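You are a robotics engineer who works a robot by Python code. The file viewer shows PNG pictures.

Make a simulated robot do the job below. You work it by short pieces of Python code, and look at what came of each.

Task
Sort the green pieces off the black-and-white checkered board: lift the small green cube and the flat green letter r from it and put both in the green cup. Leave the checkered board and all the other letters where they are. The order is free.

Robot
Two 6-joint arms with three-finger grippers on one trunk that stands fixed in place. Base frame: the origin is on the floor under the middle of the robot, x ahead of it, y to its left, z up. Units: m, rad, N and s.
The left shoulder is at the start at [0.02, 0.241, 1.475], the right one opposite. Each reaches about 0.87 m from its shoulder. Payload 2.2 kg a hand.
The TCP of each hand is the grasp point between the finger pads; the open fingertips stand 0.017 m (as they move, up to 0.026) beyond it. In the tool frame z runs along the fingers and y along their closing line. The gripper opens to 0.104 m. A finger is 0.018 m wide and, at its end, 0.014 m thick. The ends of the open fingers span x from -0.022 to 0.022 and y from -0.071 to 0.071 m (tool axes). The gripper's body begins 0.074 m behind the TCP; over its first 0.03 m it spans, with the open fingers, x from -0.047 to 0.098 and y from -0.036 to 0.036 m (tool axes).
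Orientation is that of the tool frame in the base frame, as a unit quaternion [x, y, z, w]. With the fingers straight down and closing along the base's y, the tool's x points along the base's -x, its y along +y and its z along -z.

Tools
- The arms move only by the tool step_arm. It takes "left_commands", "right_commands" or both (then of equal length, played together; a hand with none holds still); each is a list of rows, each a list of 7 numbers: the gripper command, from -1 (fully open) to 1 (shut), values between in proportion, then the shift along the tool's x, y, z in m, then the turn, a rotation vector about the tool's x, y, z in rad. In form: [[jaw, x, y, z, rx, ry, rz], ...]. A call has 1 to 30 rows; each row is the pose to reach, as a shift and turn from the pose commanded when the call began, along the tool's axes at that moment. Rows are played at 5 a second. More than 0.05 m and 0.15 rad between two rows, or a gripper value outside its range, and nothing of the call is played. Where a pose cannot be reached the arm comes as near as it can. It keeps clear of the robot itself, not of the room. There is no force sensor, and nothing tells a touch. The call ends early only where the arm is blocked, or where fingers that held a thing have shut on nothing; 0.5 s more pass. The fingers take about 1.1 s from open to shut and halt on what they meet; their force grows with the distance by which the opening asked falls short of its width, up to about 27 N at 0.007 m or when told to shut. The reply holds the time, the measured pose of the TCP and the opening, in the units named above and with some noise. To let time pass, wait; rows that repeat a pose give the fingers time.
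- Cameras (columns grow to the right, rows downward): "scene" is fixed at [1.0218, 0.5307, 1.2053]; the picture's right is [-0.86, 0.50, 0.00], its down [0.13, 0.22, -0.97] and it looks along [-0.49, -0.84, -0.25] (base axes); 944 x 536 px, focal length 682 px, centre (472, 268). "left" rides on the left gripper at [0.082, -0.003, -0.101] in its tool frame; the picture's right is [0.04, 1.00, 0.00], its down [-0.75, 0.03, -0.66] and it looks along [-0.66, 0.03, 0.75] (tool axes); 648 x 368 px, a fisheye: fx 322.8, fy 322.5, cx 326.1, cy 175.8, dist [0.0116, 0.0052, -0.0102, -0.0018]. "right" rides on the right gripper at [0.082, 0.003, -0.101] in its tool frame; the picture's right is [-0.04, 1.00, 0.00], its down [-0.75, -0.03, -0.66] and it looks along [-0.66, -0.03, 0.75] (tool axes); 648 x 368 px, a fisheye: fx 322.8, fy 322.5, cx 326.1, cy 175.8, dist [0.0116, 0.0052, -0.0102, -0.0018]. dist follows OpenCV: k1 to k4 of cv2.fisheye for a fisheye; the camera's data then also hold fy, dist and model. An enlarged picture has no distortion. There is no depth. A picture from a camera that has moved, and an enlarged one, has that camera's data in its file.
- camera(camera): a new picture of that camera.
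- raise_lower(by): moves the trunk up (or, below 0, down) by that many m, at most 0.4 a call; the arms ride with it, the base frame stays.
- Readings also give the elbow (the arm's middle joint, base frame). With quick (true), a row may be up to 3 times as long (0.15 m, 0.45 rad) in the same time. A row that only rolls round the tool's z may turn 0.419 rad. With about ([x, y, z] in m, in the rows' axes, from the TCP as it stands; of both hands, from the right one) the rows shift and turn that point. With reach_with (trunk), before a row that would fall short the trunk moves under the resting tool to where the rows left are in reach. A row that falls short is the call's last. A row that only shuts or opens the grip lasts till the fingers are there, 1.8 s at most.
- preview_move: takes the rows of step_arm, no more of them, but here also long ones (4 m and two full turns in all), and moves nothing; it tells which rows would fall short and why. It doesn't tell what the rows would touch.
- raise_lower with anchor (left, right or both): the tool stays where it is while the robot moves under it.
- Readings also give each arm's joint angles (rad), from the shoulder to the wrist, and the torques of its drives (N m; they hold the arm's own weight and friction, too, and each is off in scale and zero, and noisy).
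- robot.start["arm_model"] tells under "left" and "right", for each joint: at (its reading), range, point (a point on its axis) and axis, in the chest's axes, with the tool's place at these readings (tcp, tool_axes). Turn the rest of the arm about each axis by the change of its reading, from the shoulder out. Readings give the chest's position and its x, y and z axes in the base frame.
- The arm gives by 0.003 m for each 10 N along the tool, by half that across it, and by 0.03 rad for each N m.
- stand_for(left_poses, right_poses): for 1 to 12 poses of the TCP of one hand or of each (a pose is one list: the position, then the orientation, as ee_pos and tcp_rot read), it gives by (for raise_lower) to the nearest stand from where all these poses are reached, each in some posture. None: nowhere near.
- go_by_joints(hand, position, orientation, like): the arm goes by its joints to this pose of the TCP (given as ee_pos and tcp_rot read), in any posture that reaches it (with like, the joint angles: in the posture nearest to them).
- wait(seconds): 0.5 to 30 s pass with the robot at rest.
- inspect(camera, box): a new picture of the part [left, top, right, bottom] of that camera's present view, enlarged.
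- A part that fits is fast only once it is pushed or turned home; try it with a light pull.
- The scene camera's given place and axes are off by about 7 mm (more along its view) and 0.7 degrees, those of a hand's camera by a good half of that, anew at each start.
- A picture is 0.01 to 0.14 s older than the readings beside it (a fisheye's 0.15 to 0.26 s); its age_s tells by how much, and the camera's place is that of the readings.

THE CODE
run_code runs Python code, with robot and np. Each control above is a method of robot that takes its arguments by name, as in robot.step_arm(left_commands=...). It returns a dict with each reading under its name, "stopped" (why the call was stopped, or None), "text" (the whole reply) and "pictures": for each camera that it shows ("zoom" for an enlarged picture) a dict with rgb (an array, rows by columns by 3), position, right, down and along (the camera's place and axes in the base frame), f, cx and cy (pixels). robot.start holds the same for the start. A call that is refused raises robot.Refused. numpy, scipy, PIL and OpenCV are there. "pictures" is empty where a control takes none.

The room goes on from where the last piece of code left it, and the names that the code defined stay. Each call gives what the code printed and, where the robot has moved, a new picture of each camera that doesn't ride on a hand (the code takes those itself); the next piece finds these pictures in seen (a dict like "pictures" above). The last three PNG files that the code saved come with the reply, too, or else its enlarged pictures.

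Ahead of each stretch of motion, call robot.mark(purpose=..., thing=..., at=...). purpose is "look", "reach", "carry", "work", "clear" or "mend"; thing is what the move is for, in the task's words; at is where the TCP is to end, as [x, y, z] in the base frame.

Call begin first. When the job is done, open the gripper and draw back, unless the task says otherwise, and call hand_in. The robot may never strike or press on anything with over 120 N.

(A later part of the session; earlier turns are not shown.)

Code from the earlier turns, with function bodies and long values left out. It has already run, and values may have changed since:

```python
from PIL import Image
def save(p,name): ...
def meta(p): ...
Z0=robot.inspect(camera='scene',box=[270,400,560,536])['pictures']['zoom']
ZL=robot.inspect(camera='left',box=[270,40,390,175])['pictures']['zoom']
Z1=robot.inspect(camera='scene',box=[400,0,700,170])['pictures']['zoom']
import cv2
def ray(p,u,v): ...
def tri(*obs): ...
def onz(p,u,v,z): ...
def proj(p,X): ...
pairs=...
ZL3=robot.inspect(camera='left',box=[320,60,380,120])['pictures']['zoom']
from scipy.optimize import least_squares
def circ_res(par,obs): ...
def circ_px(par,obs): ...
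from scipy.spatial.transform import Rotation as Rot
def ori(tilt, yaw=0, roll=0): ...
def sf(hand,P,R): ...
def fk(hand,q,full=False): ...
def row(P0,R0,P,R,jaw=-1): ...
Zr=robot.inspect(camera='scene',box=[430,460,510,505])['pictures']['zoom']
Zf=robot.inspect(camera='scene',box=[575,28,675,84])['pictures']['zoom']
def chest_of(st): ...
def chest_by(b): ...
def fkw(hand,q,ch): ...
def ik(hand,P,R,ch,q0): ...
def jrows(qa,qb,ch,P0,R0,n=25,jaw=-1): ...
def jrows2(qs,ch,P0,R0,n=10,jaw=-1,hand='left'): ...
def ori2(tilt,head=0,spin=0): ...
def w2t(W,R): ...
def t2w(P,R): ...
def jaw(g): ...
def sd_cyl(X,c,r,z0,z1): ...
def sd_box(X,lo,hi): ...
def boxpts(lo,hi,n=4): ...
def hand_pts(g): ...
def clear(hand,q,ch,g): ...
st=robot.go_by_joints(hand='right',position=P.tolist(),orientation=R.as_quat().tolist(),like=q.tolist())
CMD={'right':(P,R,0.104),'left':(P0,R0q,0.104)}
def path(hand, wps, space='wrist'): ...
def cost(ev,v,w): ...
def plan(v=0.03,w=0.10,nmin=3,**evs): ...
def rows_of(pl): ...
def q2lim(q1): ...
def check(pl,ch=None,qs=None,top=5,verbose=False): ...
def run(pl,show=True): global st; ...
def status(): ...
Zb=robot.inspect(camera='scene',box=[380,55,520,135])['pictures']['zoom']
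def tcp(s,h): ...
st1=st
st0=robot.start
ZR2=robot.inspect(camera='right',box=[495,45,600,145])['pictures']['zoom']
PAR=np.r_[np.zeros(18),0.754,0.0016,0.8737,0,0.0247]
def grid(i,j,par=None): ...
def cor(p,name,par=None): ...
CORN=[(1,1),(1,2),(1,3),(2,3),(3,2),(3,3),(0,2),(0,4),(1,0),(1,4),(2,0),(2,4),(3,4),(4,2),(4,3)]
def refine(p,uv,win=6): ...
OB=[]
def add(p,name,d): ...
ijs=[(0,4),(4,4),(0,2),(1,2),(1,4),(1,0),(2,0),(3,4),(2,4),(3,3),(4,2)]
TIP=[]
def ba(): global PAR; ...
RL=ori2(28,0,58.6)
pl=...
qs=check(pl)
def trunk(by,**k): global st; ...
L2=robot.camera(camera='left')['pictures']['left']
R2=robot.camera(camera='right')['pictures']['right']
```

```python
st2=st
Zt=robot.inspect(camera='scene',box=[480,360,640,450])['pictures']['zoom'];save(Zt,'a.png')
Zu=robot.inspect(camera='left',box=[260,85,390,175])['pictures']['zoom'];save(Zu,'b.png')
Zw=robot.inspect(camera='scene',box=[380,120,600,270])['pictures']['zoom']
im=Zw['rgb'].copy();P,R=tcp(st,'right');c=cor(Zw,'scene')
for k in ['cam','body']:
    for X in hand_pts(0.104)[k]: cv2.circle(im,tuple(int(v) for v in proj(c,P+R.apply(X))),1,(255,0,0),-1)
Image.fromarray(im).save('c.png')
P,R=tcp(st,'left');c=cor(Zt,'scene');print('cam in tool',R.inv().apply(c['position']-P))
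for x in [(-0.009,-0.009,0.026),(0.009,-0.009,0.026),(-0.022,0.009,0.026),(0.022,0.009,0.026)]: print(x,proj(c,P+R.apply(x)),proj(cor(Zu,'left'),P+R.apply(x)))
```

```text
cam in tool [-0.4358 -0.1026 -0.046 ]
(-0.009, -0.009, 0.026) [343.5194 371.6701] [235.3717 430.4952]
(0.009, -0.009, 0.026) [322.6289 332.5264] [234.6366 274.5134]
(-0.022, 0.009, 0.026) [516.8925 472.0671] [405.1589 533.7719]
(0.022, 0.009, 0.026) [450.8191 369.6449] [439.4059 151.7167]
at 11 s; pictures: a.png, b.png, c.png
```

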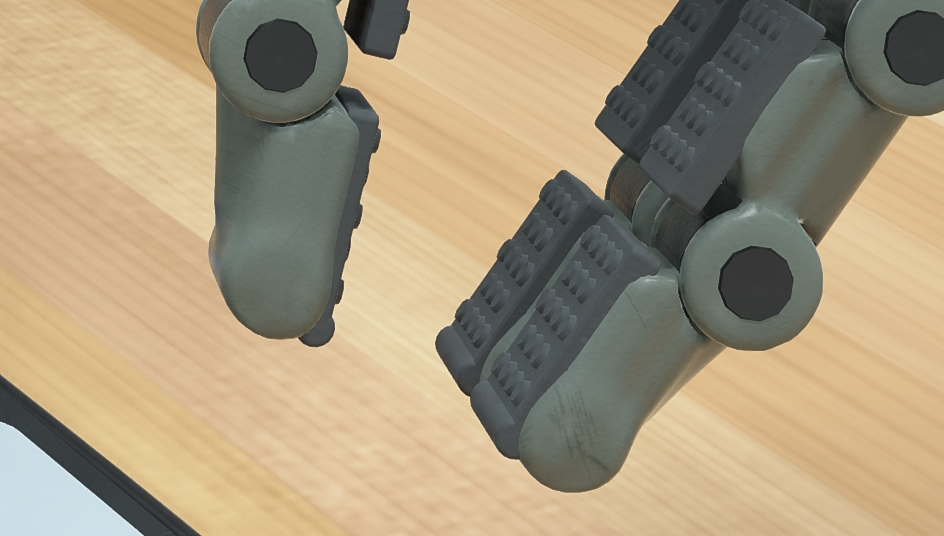

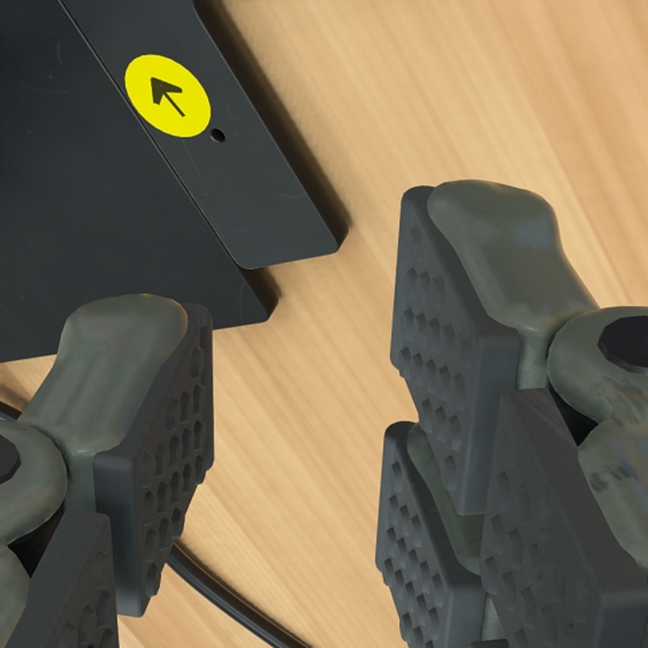

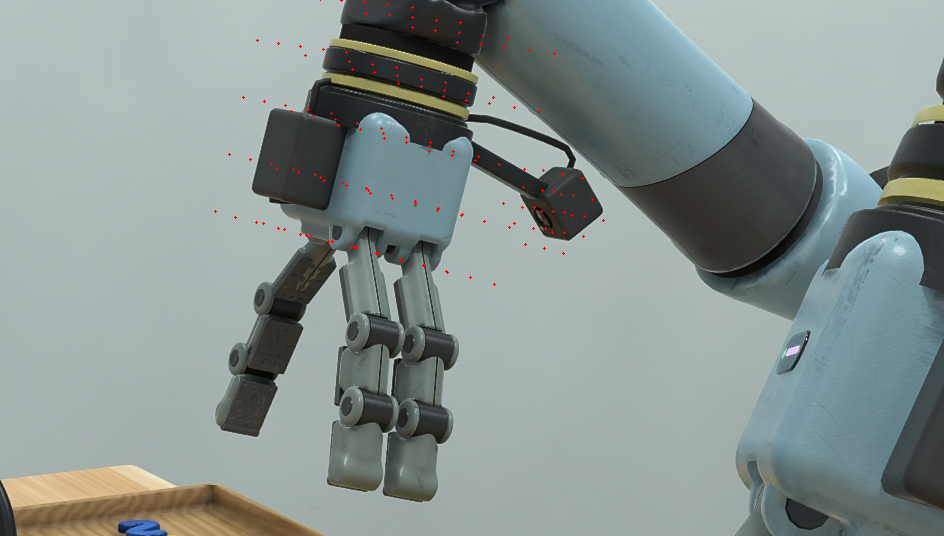

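```python
RR=ori(33,30)
pl=plan(right=path('right',[(w2t((0.60,-0.19,1.195),ori(20,15)),ori(20,15),0.06),(w2t((0.657,-0.095,1.195),RR),RR,0.048)]))
qs=check(pl);print(robot.preview_move(**rows_of(pl))['text']);print(pl['right'][-1][0])
for b in [-0.3,-0.4,-0.46,-0.53]:
    check({h:[ps[-1]] for h,ps in pl.items()},chest_by(b),qs)
```

```text
right 16 rows; ik err 0.0000; q4 min 0.50; q6 min -1.93; q2 margin 0.114 end [ 1.2103 -0.2319  0.      0.496   0.1015 -1.1436 -0.3488]
    [('fing-pole', 0.012), ('tips-pole', 0.012), ('body-pole', 0.026), ('tips-cup', 0.039), ('wrist-ring', 0.045)]
every row is in reach
[ 0.757  -0.0372  1.0171]
right 1 rows; ik err 0.0000; q4 min 0.76; q6 min -1.45; q2 margin 0.105 end [ 1.2944 -0.2482  0.      0.7592  0.0867 -1.4461 -0.2991]
    [('fing-pole', 0.028), ('tips-pole', 0.036), ('body-pole', 0.038), ('wrist-ring', 0.045), ('fore-ring', 0.05)]
right 1 rows; ik err 0.0000; q4 min 0.82; q6 min -1.64; q2 margin 0.111 end [ 1.4946 -0.2538  0.      0.8232  0.1046 -1.6355 -0.2533]
    [('fing-pole', 0.028), ('tips-pole', 0.036), ('body-pole', 0.038), ('wrist-ring', 0.045), ('fore-ring', 0.05)]
right 1 rows; ik err 0.0000; q4 min 0.82; q6 min -1.73; q2 margin 0.111 end [ 1.6526 -0.2537  0.      0.8219  0.1255 -1.7299 -0.2235]
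    [('fing-pole', 0.028), ('tips-pole', 0.036), ('body-pole', 0.038), ('wrist-ring', 0.045), ('fore-ring', 0.05)]
right 1 rows; ik err 0.0000; q4 min 0.77; q6 min -1.81; q2 margin 0.099 end [ 1.8746 -0.2488  0.      0.7677  0.1612 -1.8122 -0.1883]
    [('fing-pole', 0.028), ('tips-pole', 0.036), ('body-pole', 0.038), ('wrist-ring', 0.045), ('fore-ring', 0.05)]
at 11 s; pictures: scene
```

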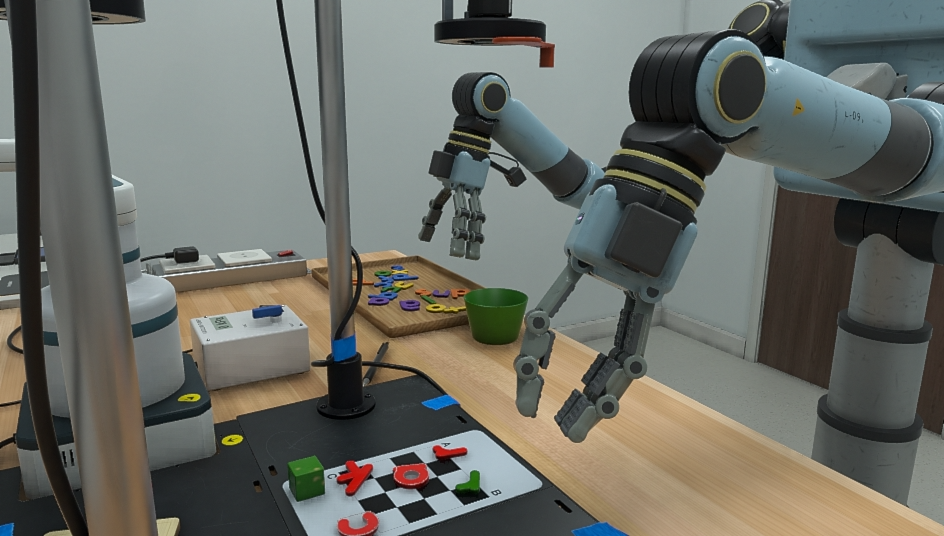

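```python
pl=plan(right=path('right',[(w2t((0.605,-0.14,1.195),ori(22,25)),ori(22,25),0.055),(w2t((0.657,-0.09,1.19),RR),RR,0.048)]))
qs=check(pl);t=robot.preview_move(**rows_of(pl))['text'];print(t)
if t.startswith('every'):
    robot.mark(purpose='reach',thing='small green cube',at=pl['right'][-1][0].tolist())
    run(pl)
    if not st['stopped']: trunk(-0.34,anchor='both')
R3=robot.camera(camera='right')['pictures']['right'];save(R3,'a.png')
```

```text
right 17 rows; ik err 0.0000; q4 min 0.46; q6 min -1.94; q2 margin 0.094 end [ 1.221  -0.2382  0.      0.4578  0.0989 -1.1153 -0.3444]
    [('fing-pole', 0.026), ('tips-pole', 0.031), ('tips-cup', 0.039), ('body-pole', 0.04), ('wrist-ring', 0.044)]
every row is in reach
left [0.7644 0.2107 1.0182] err [-0.0002  0.0002 -0.001 ] [-0.001   0.0032 -0.0082] gap 0.018 q [1.154, -0.049, 0.0, 0.668, -0.038, -1.311, 1.066] tq [25.76, 0.88, -1.23, 7.19, 0.07, 0.84, 0.09] elb [0.3502, 0.2246, 1.1662]
right [ 0.7592 -0.0325  1.0088] err [ 0.0022 -0.0003 -0.0033] [ 0.0027  0.0059 -0.0033] gap 0.047 q [1.232, -0.237, 0.0, 0.431, 0.101, -1.103, -0.339] tq [23.85, -2.04, -0.23, 8.33, 0.46, 0.84, -0.04] elb [0.3475, -0.1578, 1.1923]
t 14.8 shoulder [ 0.0255 -0.0002  1.285 ] stopped None
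 [-0.137, 0.605] [[0.9589, 0.0, -0.2837], [0.0, 1.0, 0.0], [0.2837, 0.0, 0.9589]]
left [0.7631 0.2109 1.0198] err [-0.0015  0.0004  0.0006] [-0.0027  0.0047 -0.0058] gap 0.0183 q [1.913, -0.051, 0.0, 0.796, -0.021, -1.936, 1.066] tq [23.11, 1.37, -1.06, 5.74, -0.13, 0.91, 0.02] elb [0.4324, 0.226, 0.9899]
right [ 0.7602 -0.0323  1.0087] err [ 0.0032 -0.0001 -0.0034] [ 0.0037  0.0042 -0.0053] gap 0.047 q [1.901, -0.257, 0.0, 0.75, 0.159, -1.801, -0.178] tq [22.28, -0.11, -0.21, 6.4, 0.16, 0.99, -0.01] elb [0.4219, -0.1558, 0.985]
t 20.5 shoulder [ 0.0923 -0.0003  0.9403] stopped None
at 20 s; pictures: scene, a.png
```

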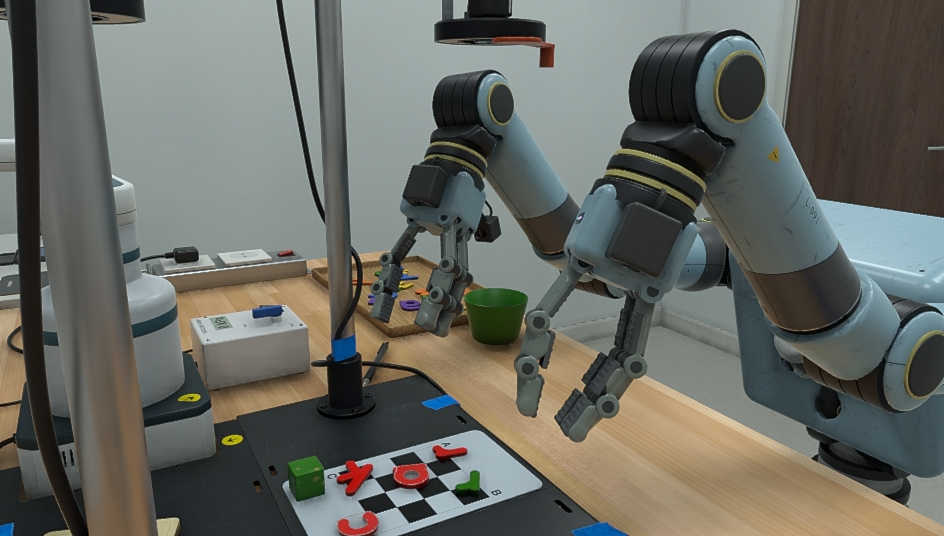

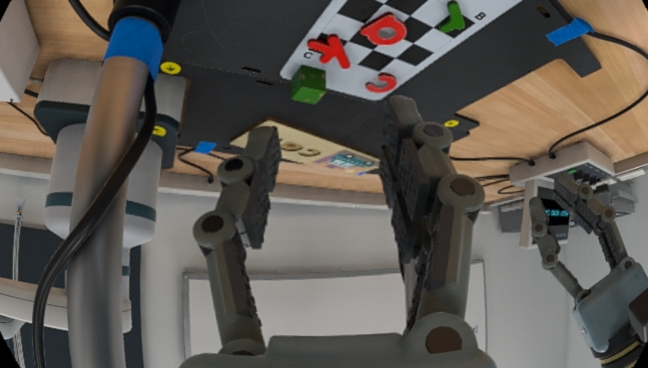

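```python
st3=st
def auto(p,name,ijs=CORN,win=8,tol=0.004,draw=None):
    c=cor(p,name);H,W=p['rgb'].shape[:2];res=[]
    for ij in ijs:
        X=grid(*ij);uv=proj(c,X)
        if not(20<uv[0]<W-20 and 20<uv[1]<H-20): continue
        u2=refine(p,refine(p,uv,win),4);res.append((ij,uv,u2,(X-c['position'])@c['along']/p['f']))
    med=np.median([r[2]-r[1] for r in res],0);im=p['rgb'].copy();n=0
    for ij,uv,u2,s in res:
        ok=np.linalg.norm(u2-uv-med)*s<0.0008 and np.linalg.norm(u2-uv)*s<tol and np.linalg.norm(u2-uv)>1e-3
        cv2.circle(im,tuple(int(round(v)) for v in u2),4,(0,255,255) if ok else (255,0,255),1)
        if ok: OB.append((p,name,ij,u2));n+=1
    print('added',n,'of',len(res),'shift',med)
    if draw: Image.fromarray(im).save(draw)
ZR3=robot.inspect(camera='right',box=[270,0,470,115])['pictures']['zoom'];auto(ZR3,'right',draw='a.png');ba()
Zc=robot.inspect(camera='scene',box=[255,448,360,508])['pictures']['zoom'];save(Zc,'b.png')
Zd=robot.inspect(camera='scene',box=[350,275,475,345])['pictures']['zoom'];save(Zd,'c.png')
P,R=tcp(st,'right');print([proj(cor(Zd,'scene'),P+R.apply(x)) for x in [(-0.009,-0.025,0.024),(0.009,-0.025,0.024),(-0.022,0.025,0.024),(0.022,0.025,0.024)]])
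CT=np.array([tri((cor(ZL,'left'),*a),(cor(Z0,'scene'),*b))[0] for a,b in [((189,548),(148,276)),((253,549),(177,320)),((252,601),(81,340)),((190,599),(56,298))]]);print(CT,CT.mean(0))
```

```text
added 0 of 14 shift [-0.  0.]
cams [[ 0.0014  0.0001 -0.0002  0.0005 -0.0045 -0.0075]
 [ 0.0002 -0.0016 -0.0007  0.0024 -0.0009  0.0027]
 [ 0.0002  0.0004  0.0007 -0.0002 -0.0005  0.0016]] 
board [ 0.7523  0.0005  0.872  -0.0019  0.0248] sd [0.0022 0.0021 0.0023 0.0037 0.0002] rms 0.5314540991893675 max 3.4451737895436576
[array([216.3815, 338.5613]), array([291.7403, 377.9171]), array([492.1827, 377.3435]), array([664.5752, 473.3558])]
[[0.8721 0.0046 0.8962]
 [0.872  0.0288 0.8958]
 [0.8966 0.0287 0.8972]
 [0.8966 0.0046 0.8967]] [0.8843 0.0167 0.8965]
at 20 s; pictures: a.png, b.png, c.png
```

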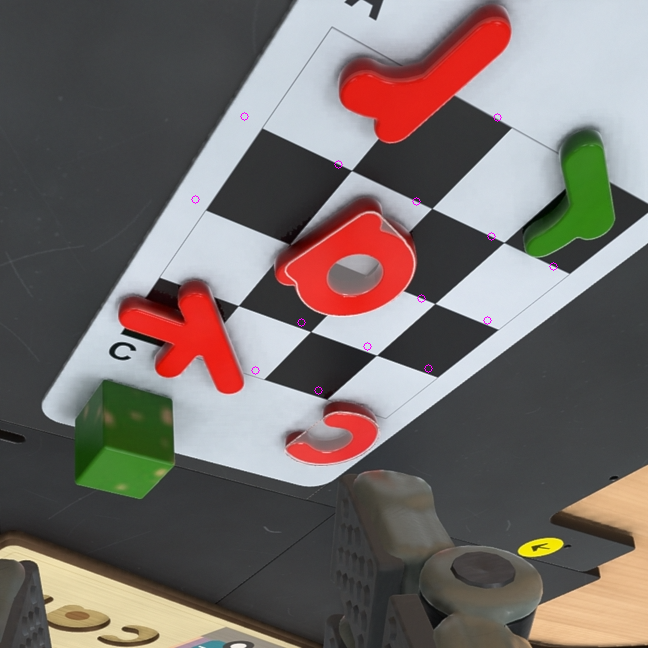

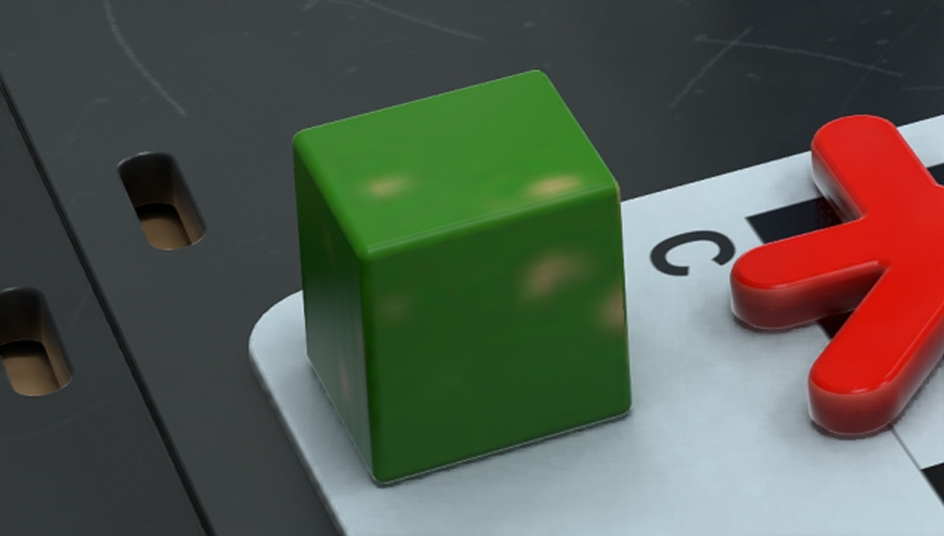

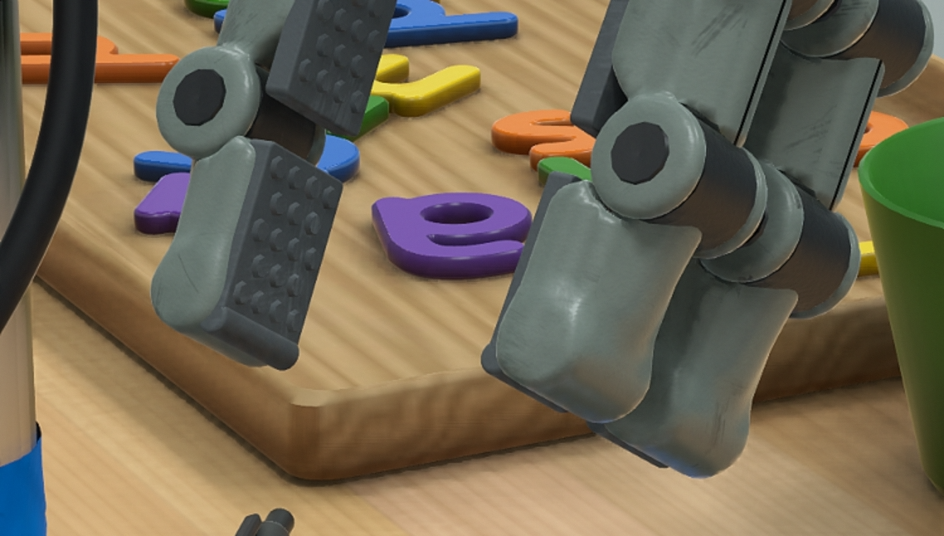

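```python
def auto(p,name,ijs=CORN,win=8,tol=0.006,draw=None,shift=(0,0)):
    c=cor(p,name);H,W=p['rgb'].shape[:2];res=[]
    for ij in ijs:
        X=grid(*ij);uv=proj(c,X)+shift
        if not(20<uv[0]<W-20 and 20<uv[1]<H-20): continue
        u2=refine(p,refine(p,uv,win),4)
        if np.linalg.norm(u2-uv)>1e-3: res.append((ij,uv,u2,(X-c['position'])@c['along']/p['f']))
    med=np.median([r[2]-r[1] for r in res],0);im=p['rgb'].copy();n=0
    for ij,uv,u2,s in res:
        ok=np.linalg.norm(u2-uv-med)*s<0.0012 and np.linalg.norm(u2-uv)*s<tol
        cv2.circle(im,tuple(int(round(v)) for v in u2),4,(0,255,255) if ok else (255,0,255),1)
        if ok: OB.append((p,name,ij,u2));n+=1
    print('added',n,'of',len(res),'shift',med)
    if draw: Image.fromarray(im).save(draw)
auto(ZR3,'right',draw='a.png',shift=(14,8));ba()
CT=np.array([tri((cor(ZL,'left'),*a),(cor(Zc,'scene'),*b),(cor(ZR3,'right'),*c))[0] for a,b,c in [((189,548),(543,68),(105,447)),((253,549),(621,187),(175,459)),((252,601),(366,256),(142,499)),((190,599),(291,133),(75,485))]]);print(CT,CT.mean(0))
CC=CT.mean(0);CC[2]=PAR[20]+0.0145
z=ori(52,12).apply([0,0,1]);x=np.cross([0,1,0],z);x/=np.linalg.norm(x);RC=Rot.from_matrix(np.stack([x,np.cross(z,x),z],1));print(RC.as_matrix())
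PC=CC-RC.apply([0.0065,0,0.023]);print(PC)
CMD['right']=(tcp(st,'right')[0]*0.6+CMD['right'][0]*0.4,CMD['right'][1],0.048)
Rpre=Rot.from_euler('y',1.5,degrees=True)*RC
pl=plan(right=path('right',[(w2t((0.685,-0.042,1.125),ori(44,17)),ori(44,17),0.048),(PC+[-0.009,0,0.024],Rpre,0.048)]),v=0.022)
qs=check(pl,top=8);print(robot.preview_move(**rows_of(pl))['text'])
check({'right':[(PC,RC,0.048)]},qs=qs,top=8);print(robot.preview_move(**rows_of({'right':pl['right']+[(PC,RC,0.048)]}))['text'])
```

```text
added 14 of 14 shift [-3.2693  1.5328]
cams [[ 0.0035 -0.0008  0.0029  0.0004 -0.0059 -0.0101]
 [-0.0001 -0.0025 -0.0027  0.0035 -0.0011  0.0022]
 [-0.0034 -0.0037 -0.0001 -0.0014  0.0039  0.0081]] 
board [ 0.7498 -0.0001  0.8727 -0.0013  0.0248] sd [0.0018 0.0018 0.0022 0.0034 0.0001] rms 0.5581653507239548 max 3.0718333216745215
[[0.8696 0.0039 0.8971]
 [0.8694 0.0279 0.8962]
 [0.894  0.0283 0.8972]
 [0.8942 0.004  0.8972]] [0.8818 0.016  0.8969]
[[-0.6241 -0.128   0.7708]
 [ 0.      0.9865  0.1638]
 [-0.7813  0.1022 -0.6157]]
[0.8681 0.0123 0.9065]
right 9 rows; ik err 0.0000; q4 min 0.45; q6 min -1.77; q2 margin 0.005 end [ 1.8306 -0.3478  0.      0.452  -0.121  -1.1215  0.2684]
    [('tips-letters', 0.017), ('tips-board', 0.019), ('tips-table', 0.031), ('fing-pole', 0.031), ('elbow-table', 0.036), ('fing-letters', 0.038), ('tips-pole', 0.039), ('fing-board', 0.039)]
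every row is in reach
right 1 rows; ik err 0.0000; q4 min 0.44; q6 min -1.05; q2 margin 0.010 end [ 1.7885 -0.3473  0.      0.4435 -0.1413 -1.0481  0.2673]
    [('tips-board', -0.005), ('tips-letters', 0.003), ('tips-table', 0.007), ('fing-letters', 0.013), ('cam-letters', 0.015), ('fing-board', 0.015), ('cam-board', 0.017), ('elbow-table', 0.022)]
every row is in reach
at 20 s; pictures: scene, a.png
```

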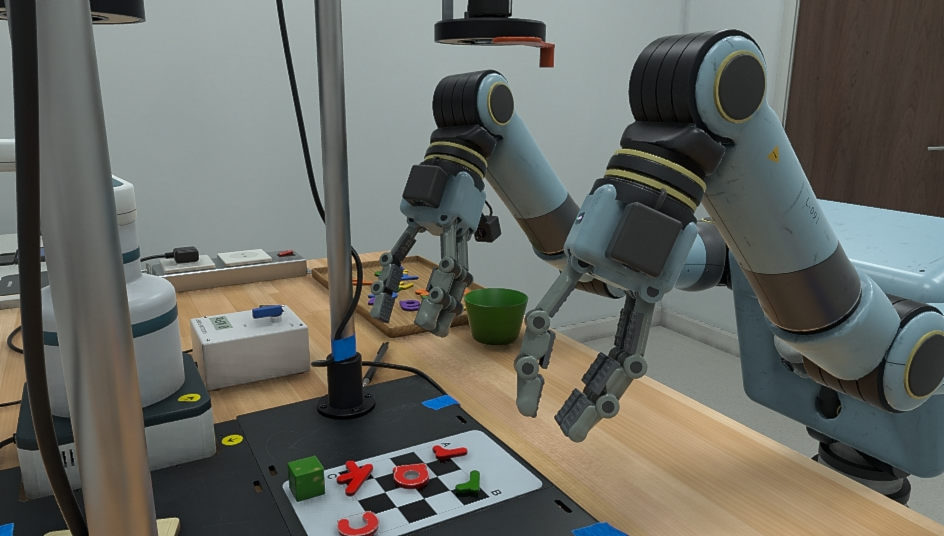

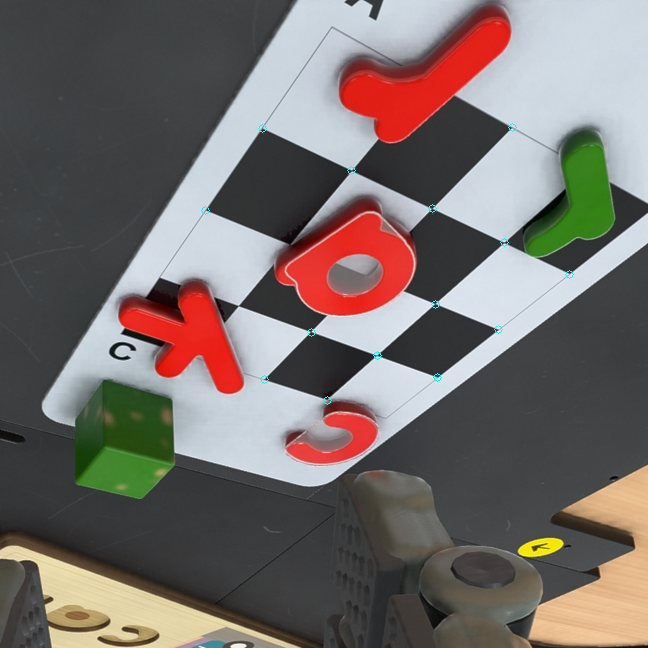

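```python
robot.mark(purpose='reach',thing='small green cube',at=PC.tolist())
run(pl)
st4=st
ZR4=robot.inspect(camera='right',box=[225,20,445,200])['pictures']['zoom'];save(ZR4,'a.png')
Ze=robot.inspect(camera='scene',box=[250,375,535,536])['pictures']['zoom'];save(Ze,'b.png')
```

```text
left [0.7657 0.2108 1.0176] err [ 0.0011  0.0003 -0.0016] [-0.0034  0.0069 -0.007 ] gap 0.0182 q [1.911, -0.051, 0.0, 0.796, -0.021, -1.934, 1.066] tq [24.18, 0.99, -1.84, 5.69, -0.06, 0.87, 0.1] elb [0.4336, 0.2236, 0.9882]
right [0.8585 0.0119 0.9299] err [-0.0006 -0.0004 -0.0006] [-0.0017  0.007   0.0006] gap 0.047 q [1.827, -0.349, 0.0, 0.464, -0.12, -1.138, 0.265] tq [24.01, -0.99, -0.08, 7.98, -0.12, 1.36, -0.02] elb [0.4166, -0.1231, 0.9594]
t 23.2 shoulder [ 0.0927 -0.0003  0.9402] stopped None
at 23 s; pictures: scene, a.png, b.png
```

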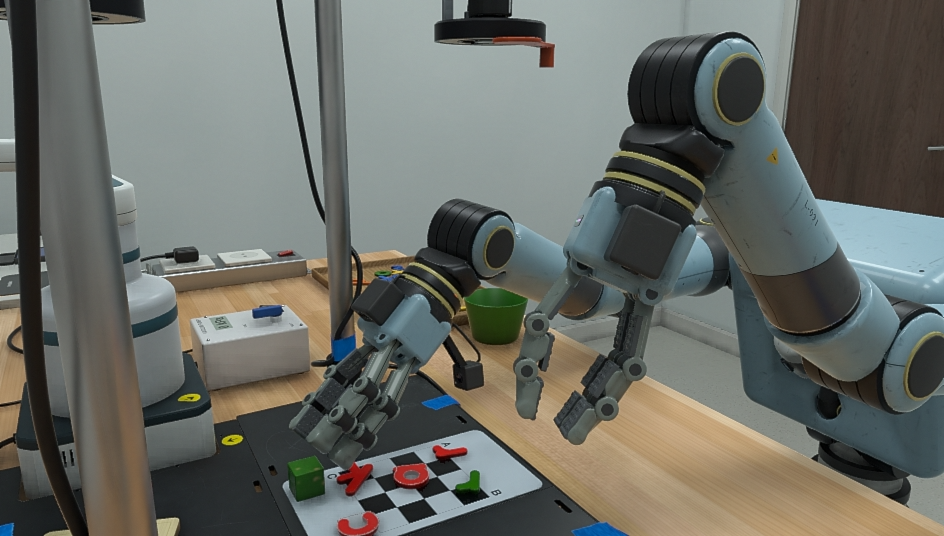

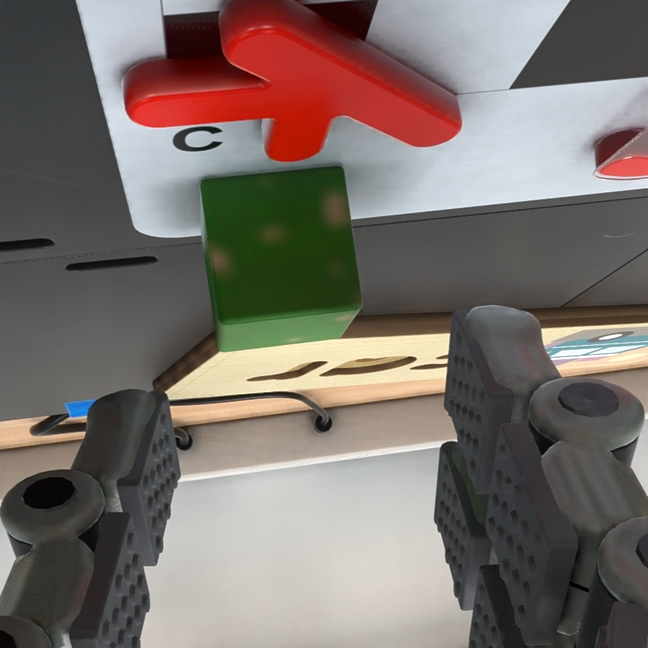

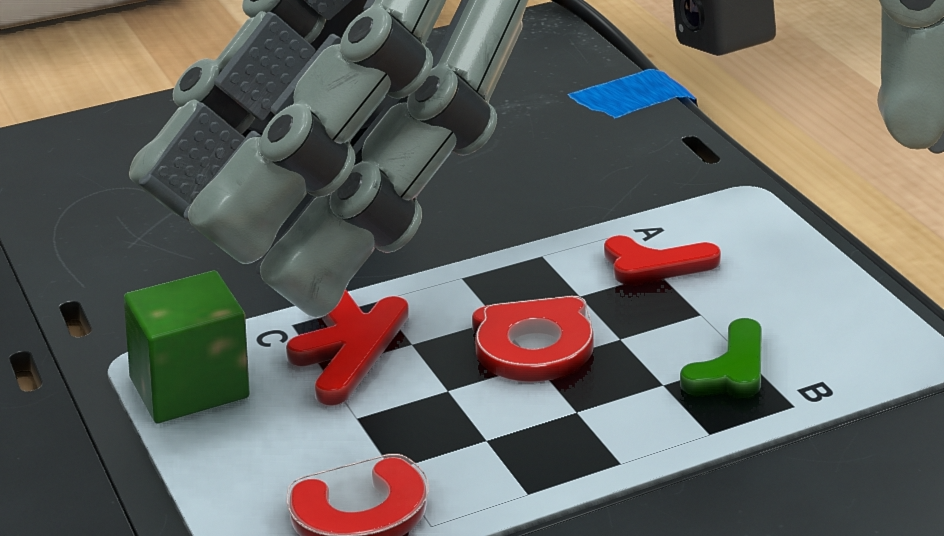

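```python
c=cor(ZR4,'right');P,R=tcp(st,'right')
for X,uv in [(np.r_[CT[0,:2],PAR[20]],(201,178)),(np.r_[CT[1,:2],PAR[20]],(344,165)),(CT[0],(214,323)),(CT[1],(362,308)),(CT[2],(340,340)),(CT[3],(218,352)),(grid(4,2),(510,88))]: print(proj(c,X),uv)
for x in [(0.009,-0.0235,0.023),(-0.009,-0.0235,0.023),(0.022,0.0235,0.023),(0.004,0.0235,0.023),(-0.022,0.0235,0.023)]: print(x,proj(c,P+R.apply(x)),proj(cor(Ze,'scene'),P+R.apply(x)))
print(ZR4['f'],c['position'],proj(cor(Ze,'scene'),c['position']))
```

```text
[213.628  186.0578] (201, 178)
[354.78   170.9278] (344, 165)
[234.7833 331.5246] (214, 323)
[374.5402 308.8382] (362, 308)
[352.9594 345.2205] (340, 340)
[231.3939 360.974 ] (218, 352)
[521.723   98.5983] (510, 88)
(0.009, -0.0235, 0.023) [174.2386 395.8124] [189.3041 222.8604]
(-0.009, -0.0235, 0.023) [187.8499 479.7059] [142.2773 186.3074]
(0.022, 0.0235, 0.023) [460.2066 312.925 ] [301.0661 307.8731]
(0.004, 0.0235, 0.023) [451.3092 409.1776] [253.2828 270.7016]
(-0.022, 0.0235, 0.023) [440.7574 523.3269] [181.423  214.8006]
841.3 [ 0.7296 -0.005   0.9281] [672.0342  38.7947]
at 23 s; pictures: none, as the robot has not moved
```

```python
PC2=PC+[0.0008,0,0.0005]
pl=plan(right=path('right',[(PC2,RC,0.044)],space='tcp'),v=0.01)
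pl['right']+=[(PC2,RC,0.016)]
run(pl)
st5=st
ZR5=robot.inspect(camera='right',box=[225,20,445,200])['pictures']['zoom'];save(ZR5,'a.png')
Zq=robot.inspect(camera='scene',box=[250,375,535,536])['pictures']['zoom'];save(Zq,'b.png')
```

```text
left [0.7657 0.2108 1.0176] err [ 0.0011  0.0003 -0.0016] [-0.002   0.0049 -0.0085] gap 0.0182 q [1.911, -0.051, 0.0, 0.796, -0.021, -1.934, 1.066] tq [24.6, 1.04, -1.96, 5.42, -0.03, 0.97, 0.04] elb [0.4336, 0.2236, 0.9882]
right [0.868  0.0119 0.9058] err [-0.0009 -0.0004 -0.0012] [-0.0029  0.0106  0.0003] gap 0.0266 q [1.808, -0.346, 0.0, 0.414, -0.134, -1.045, 0.269] tq [23.58, -0.31, -0.09, 8.34, -0.09, 1.24, 0.0] elb [0.4135, -0.124, 0.9529]
t 25.1 shoulder [ 0.0927 -0.0002  0.9402] stopped None
at 25 s; pictures: scene, a.png, b.png
```

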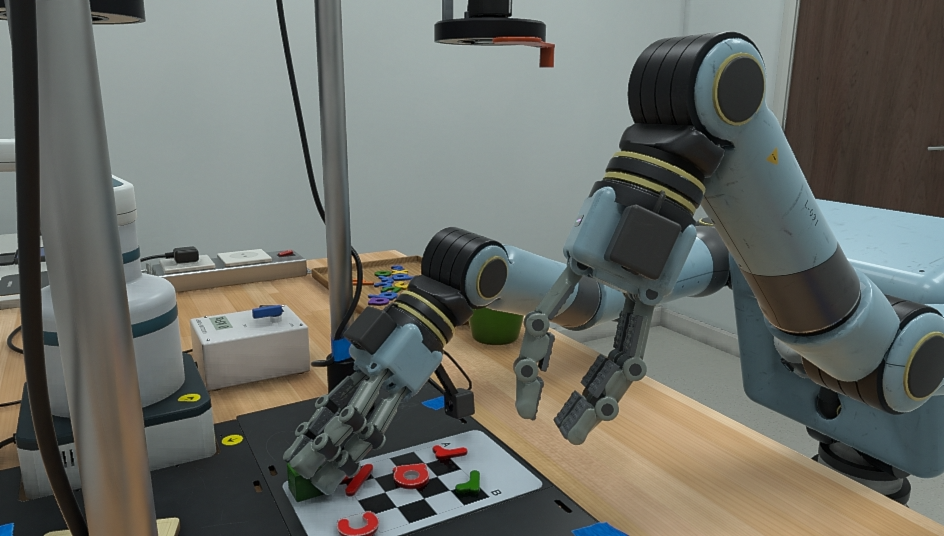

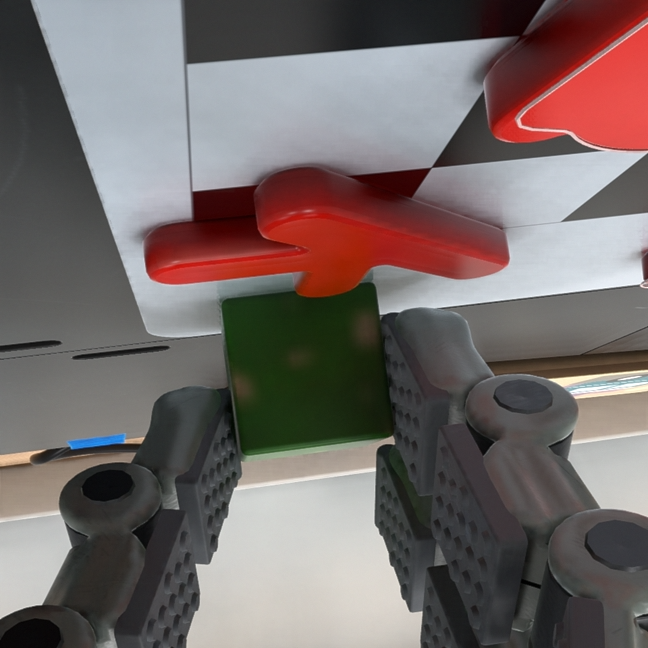

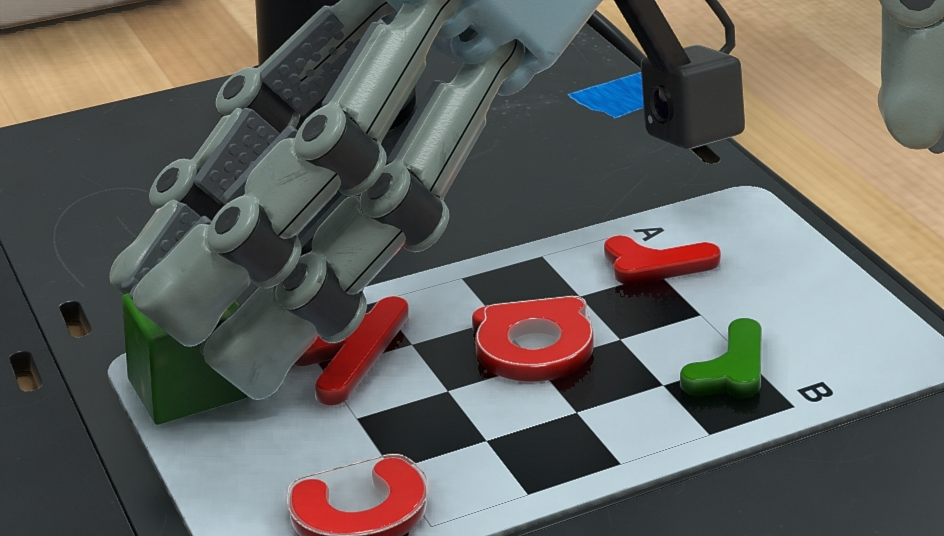

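```python
r=robot.inspect(camera='right',box=[265,90,385,190]);print(r['text']);ZR6=r['pictures']['zoom'];save(ZR6,'a.png')
def green(p,seed=None):
    im=cv2.GaussianBlur(p['rgb'],(3,3),0).astype(int);m=((im[...,1]>im[...,0]*1.25+6)&(im[...,1]>im[...,2]*1.5+6)).astype(np.uint8)
    m=cv2.morphologyEx(m,cv2.MORPH_CLOSE,np.ones((5,5),np.uint8))
    cs,_=cv2.findContours(m,cv2.RETR_EXTERNAL,cv2.CHAIN_APPROX_NONE);return max(cs,key=cv2.contourArea)[:,0,:]
ct=green(ZL3);c=cor(ZL3,'left');OUT=np.array([onz(c,u,v,PAR[20]+0.005) for u,v in ct])
im=Zr['rgb'].copy();c=cor(Zr,'scene')
for X in OUT: cv2.circle(im,tuple(int(v) for v in proj(c,X)),1,(255,0,0),-1)
for ij in [(0,2),(1,2),(1,3),(0,4)]: cv2.circle(im,tuple(int(v) for v in proj(c,grid(*ij))),4,(255,0,0),1)
Image.fromarray(im).save('b.png')
for n,uv in [('foot',(530,155)),('top',(523,320)),('arm',(360,313))]: print(n,onz(c,*uv,PAR[20]+0.0045))
```

```text
5.21 times; it has an f, cx and cy of its own
foot [0.7461 0.0671 0.8772]
top [0.7575 0.0858 0.8772]
arm [0.7674 0.0793 0.8772]
at 25 s; pictures: a.png, b.png
```

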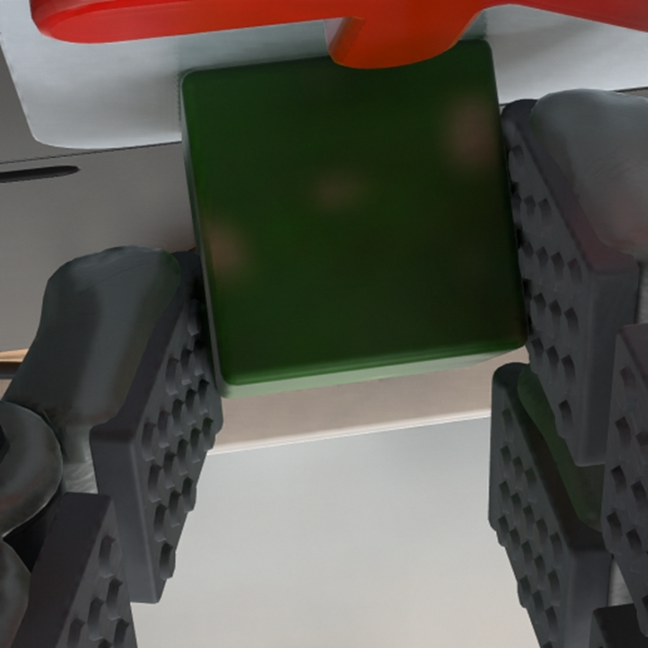

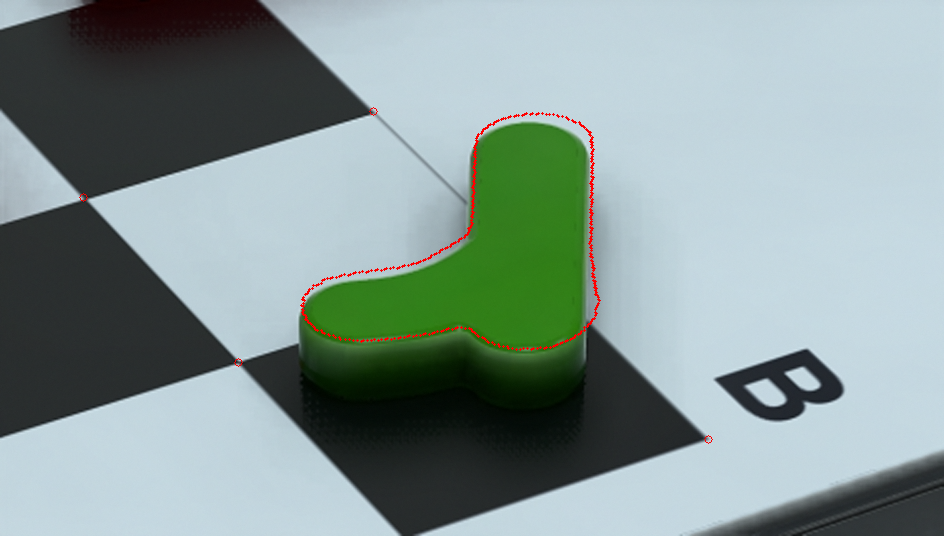

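```python
robot.mark(purpose='carry',thing='small green cube',at=[0.53,-0.25,0.93])
pl=plan(right=path('right',[(PC2+[-0.009,-0.001,0.026],Rpre,0.016)]),v=0.012)
run(pl)
ZR7=robot.inspect(camera='right',box=[265,90,385,190])['pictures']['zoom'];save(ZR7,'a.png')
def letter():
    c=cor(Zr,'scene');return [onz(c,*uv,PAR[20]+0.0045) for uv in [(530,155),(523,320),(360,313)]]
ZLIP=0.0228
def tipgeo(P,R,g):
    sh=np.array([(0.0205,g/2+0.0077,ZLIP-0.0029),(-0.0205,g/2+0.0077,ZLIP-0.0029),(0.0075,-g/2-0.0077,ZLIP-0.0029),(-0.0075,-g/2-0.0077,ZLIP-0.0029)])
    return (P+R.apply(sh))[:,2]-0.0058
def rgrasp(tilt,head,ang,xf,foot,top,zb,g=0.030):
    u=(top-foot);a=np.degrees(np.arctan2(u[1],u[0]));R=ori2(tilt,head,a-90-ang)
    xt=xf+R.inv().apply(u)[0];mid=(foot+top)/2
    P=mid-R.apply([(xf+xt)/2,0,ZLIP]);P[2]+=zb-tipgeo(P,R,g).min()
    h=[(P+R.apply(x))[2]-zb for x in [(xf,-g/2-0.0019,ZLIP),(xt,g/2+0.0019,ZLIP)]]
    return P,R,xt,np.array(h)
foot,top,arm=letter();ch=chest_of(st);ql=np.array(st['left_joint angles']);print(fkw('left',ql,ch)[0]-st['left_ee_pos'])
sh=fkw('left',ql,ch)[2][1]
for ang in [8,14]:
  for head in [-40,-30,-22,-14,-5]:
    for tilt in np.arange(6,16,0.1):
        P,R,xt,h=rgrasp(tilt,head,ang,0.0055,foot,top,PAR[20])
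        if np.linalg.norm(t2w(P,R)-sh)<0.6605: break
    print(ang,head,round(tilt,1),P,round(xt,4),h*1000,(tipgeo(P,R,0.03)-PAR[20])*1000)
```

```text
left [0.7658 0.2108 1.0174] err [ 0.0012  0.0003 -0.0018] [-0.0034  0.0069 -0.007 ] gap 0.0182 q [1.911, -0.051, 0.0, 0.796, -0.021, -1.934, 1.066] tq [23.87, 0.49, -0.7, 5.84, -0.08, 0.89, 0.03] elb [0.4336, 0.2236, 0.9882]
right [0.8597 0.0112 0.9326] err [-0.0002 -0.0001 -0.0004] [0.0002 0.0052 0.0013] gap 0.0266 q [1.838, -0.346, 0.0, 0.45, -0.117, -1.131, 0.265] tq [24.36, -0.03, -0.11, 8.25, -0.06, 1.49, 0.02] elb [0.4144, -0.1261, 0.9655]
t 26.2 shoulder [ 0.0928 -0.0002  0.9401] stopped None
[-0.0013  0.0003  0.001 ]
8 -40 13.0 [0.7532 0.0754 0.9026] 0.0085 [6.4484 5.6967] [0.     9.2224 3.0388 6.4129]
8 -30 12.1 [0.753  0.0744 0.9015] 0.0086 [4.7173 5.2367] [0.     8.48   1.1416 4.244 ]
8 -22 11.7 [0.7529 0.0737 0.9009] 0.0086 [3.6982 5.1396] [0.2303 8.166  0.     2.9033]
8 -14 11.6 [0.7527 0.0731 0.9014] 0.0087 [3.8221 6.1572] [1.5473 8.9973 0.     2.7256]
8 -5 11.8 [0.7525 0.0723 0.9019] 0.0087 [3.9683 7.3261] [3.0448 9.9664 0.     2.5323]
14 -40 13.1 [0.7534 0.0741 0.9021] 0.0107 [5.5225 5.0618] [0.     9.2521 1.973  5.3579]
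14 -30 12.2 [0.7532 0.0731 0.9009] 0.0108 [3.806  4.6161] [0.     8.355  0.1083 3.165 ]
14 -22 11.8 [0.7531 0.0724 0.9013] 0.0109 [3.807  5.5401] [1.2401 8.9374 0.     2.8161]
14 -14 11.8 [0.7529 0.0718 0.9017] 0.0109 [3.9277 6.5791] [2.561  9.7207 0.     2.6194]
14 -5 12.0 [0.7527 0.071  0.9023] 0.011 [4.0611 7.747 ] [ 4.0526 10.5485  0.      2.3765]
at 26 s; pictures: scene, a.png
```

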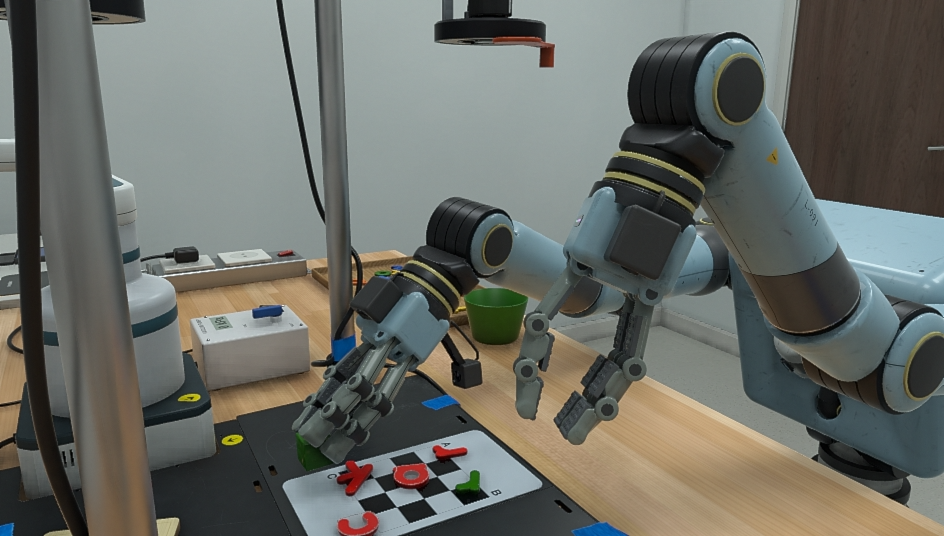

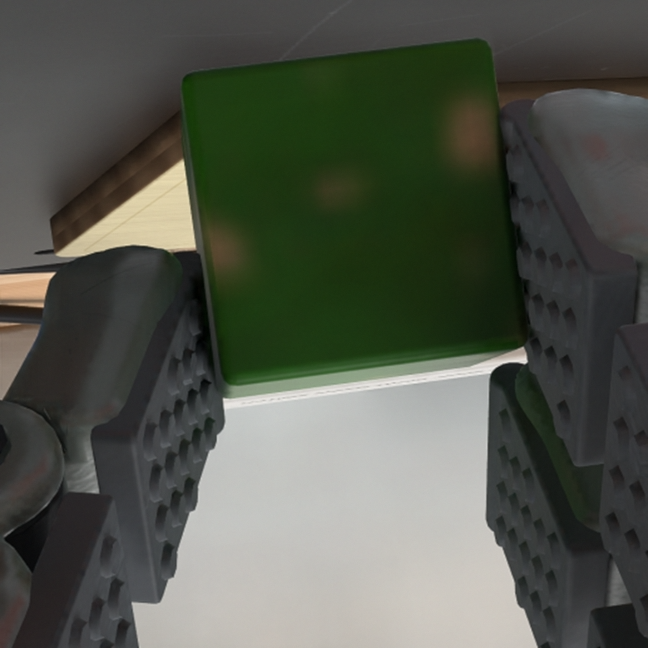

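```python
from scipy.spatial import cKDTree
def cloud(p,r,g):
    d=hand_pts(max(g,0.026));X=np.vstack(list(d.values())+[boxpts((-0.034,-0.04,-0.246),(0.034,0.04,-0.17))]);return p+r.apply(X)
def hh(pl):
    n=len(next(iter(pl.values())));A=pl.get('left',[CMD['left']]*n);B=pl.get('right',[CMD['right']]*n)
    return np.array([cKDTree(cloud(*a)).query(cloud(*b))[0].min() for a,b in zip(A,B)])
PG,RG,xt,h=rgrasp(12.2,-29,13,0.006,foot,top,PAR[20]);print(PG,xt,h)
RW=ori(30,20)
pl=plan(right=path('right',[(w2t((0.683,-0.042,1.13),ori(42,14)),ori(42,14),0.016),(w2t((0.642,-0.095,1.205),RW),RW,0.016)]),
        left=path('left',[(w2t((0.695,0.15,1.17),ori2(18,-15,5)),ori2(18,-15,5),0.03),(PG+[-0.003,0,0.016],ori2(13.0,-29,0)*ori2(12.2,-29,0).inv()*RG,0.042)]),w=0.115)
qs=check(pl,top=7);print(robot.preview_move(**rows_of(pl))['text']);print(hh(pl))
check({'left':[(PG,RG,0.042)]},qs=qs,top=8)
```

```text
[0.7535 0.0729 0.9009] 0.01094397239821265 [0.0037 0.0046]
right 21 rows; ik err 0.0000; q4 min 0.44; q6 min -1.92; q2 margin 0.006 end [ 1.8897 -0.2563  0.      0.8467  0.0571 -1.9249 -0.0565]
    [('fing-pole', 0.019), ('tips-letters', 0.02), ('tips-board', 0.024), ('body-pole', 0.03), ('tips-table', 0.036), ('tips-pole', 0.036), ('wrist-ring', 0.037)]
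left 21 rows; ik err 0.0000; q4 min 0.41; q6 min -1.94; q2 margin 0.113 end [ 1.9483 -0.2267  0.      0.4056  0.0848 -1.844  -0.5144]
    [('tips-board', 0.011), ('tips-letters', 0.012), ('tips-table', 0.023), ('wrist-cap', 0.023), ('fore-cap', 0.028), ('wrist-pivot', 0.044), ('fing-board', 0.045)]
every row is in reach
[0.0992 0.0985 0.0971 0.0969 0.0997 0.0931 0.0873 0.0829 0.079  0.0737
 0.067  0.0621 0.0584 0.0538 0.0465 0.0433 0.04   0.0386 0.0392 0.0382
 0.0378]
left 1 rows; ik err 0.0000; q4 min 0.36; q6 min -1.81; q2 margin 0.113 end [ 1.9439 -0.2276  0.      0.3629  0.0791 -1.8108 -0.5189]
    [('tips-board', -0.005), ('tips-letters', -0.004), ('tips-table', 0.007), ('fing-board', 0.029), ('fing-letters', 0.03), ('fing-table', 0.041), ('upper-table', 0.063), ('wrist-pivot', 0.068)]
at 26 s; pictures: scene
```

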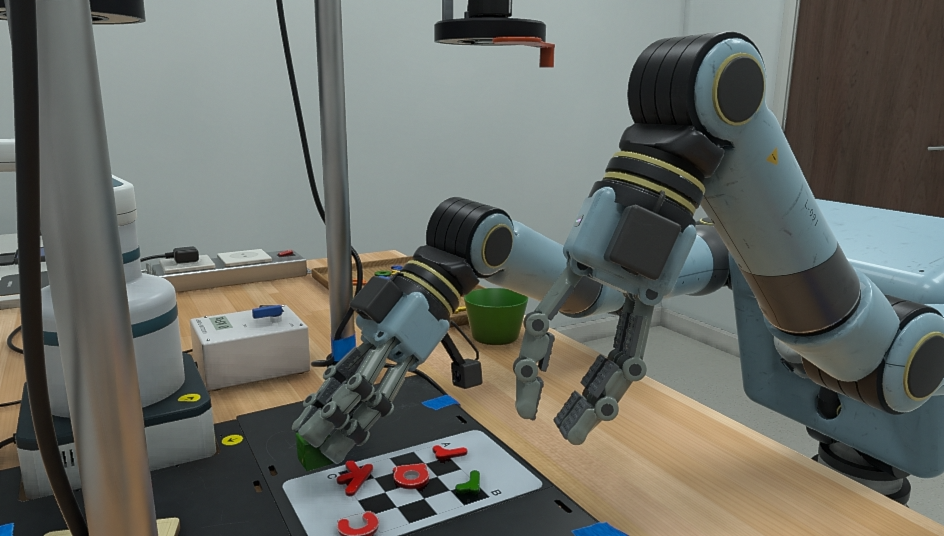

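```python
robot.mark(purpose='reach',thing='flat green letter r',at=PG.tolist())
run(pl)
st6=st
ZL6=robot.inspect(camera='left',box=[235,55,415,215])['pictures']['zoom'];save(ZL6,'a.png')
Zs6=robot.inspect(camera='scene',box=[395,425,545,510])['pictures']['zoom'];save(Zs6,'b.png')
c=cor(ZL6,'left');print({ij:proj(c,grid(*ij)).round() for ij in CORN})
P,R=tcp(st,'left');g=st['left_finger_gap']
for x in [(0.009,-g/2,ZLIP),(-0.009,-g/2,ZLIP),(0.022,g/2,ZLIP),(0.004,g/2,ZLIP),(-0.004,g/2,ZLIP),(-0.022,g/2,ZLIP)]: print(x,proj(c,P+R.apply(x)),proj(cor(Zs6,'scene'),P+R.apply(x)))
```

```text
left [0.7492 0.073  0.9157] err [-0.0013  0.0001 -0.0012] [-0.0016  0.0057 -0.0131] gap 0.0419 q [1.941, -0.225, 0.0, 0.421, 0.089, -1.859, -0.525] tq [24.93, 0.99, -1.6, 7.06, 0.07, 0.6, 0.12] elb [0.4225, 0.1644, 0.9994]
right [ 0.7415 -0.0586  1.0206] err [-0.0002  0.0001 -0.0007] [-0.0035  0.0054  0.0019] gap 0.0266 q [1.897, -0.257, 0.0, 0.834, 0.056, -1.925, -0.058] tq [23.15, -0.12, -0.11, 5.75, 0.09, 1.0, 0.02] elb [0.4244, -0.1562, 0.983]
t 30.6 shoulder [ 0.0928 -0.0003  0.9402] stopped None
{(1, 1): array([212., 459.]), (1, 2): array([310., 396.]), (1, 3): array([423., 324.]), (2, 3): array([511., 395.]), (3, 2): array([479., 510.]), (3, 3): array([586., 456.]), (0, 2): array([203., 325.]), (0, 4): array([453., 139.]), (1, 0): array([126., 515.]), (1, 4): array([553., 240.]), (2, 0): array([219., 561.]), (2, 4): array([636., 324.]), (3, 4): array([707., 394.]), (4, 2): array([547., 556.]), (4, 3): array([650., 508.])}
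(0.009, -0.02095, 0.0228) [166.7324 308.7522] [567.6355 177.2162]
(-0.009, -0.02095, 0.0228) [173.9479 415.5799] [448.9471 135.0017]
(0.022, 0.02095, 0.0228) [492.7339 231.8278] [584.6598 351.9488]
(0.004, 0.02095, 0.0228) [474.5272 350.0317] [457.0782 305.5176]
(-0.004, 0.02095, 0.0228) [467.3283 396.7697] [400.8854 285.0672]
(-0.022, 0.02095, 0.0228) [452.7912 491.1498] [275.5823 239.4653]
at 31 s; pictures: scene, a.png, b.png
```

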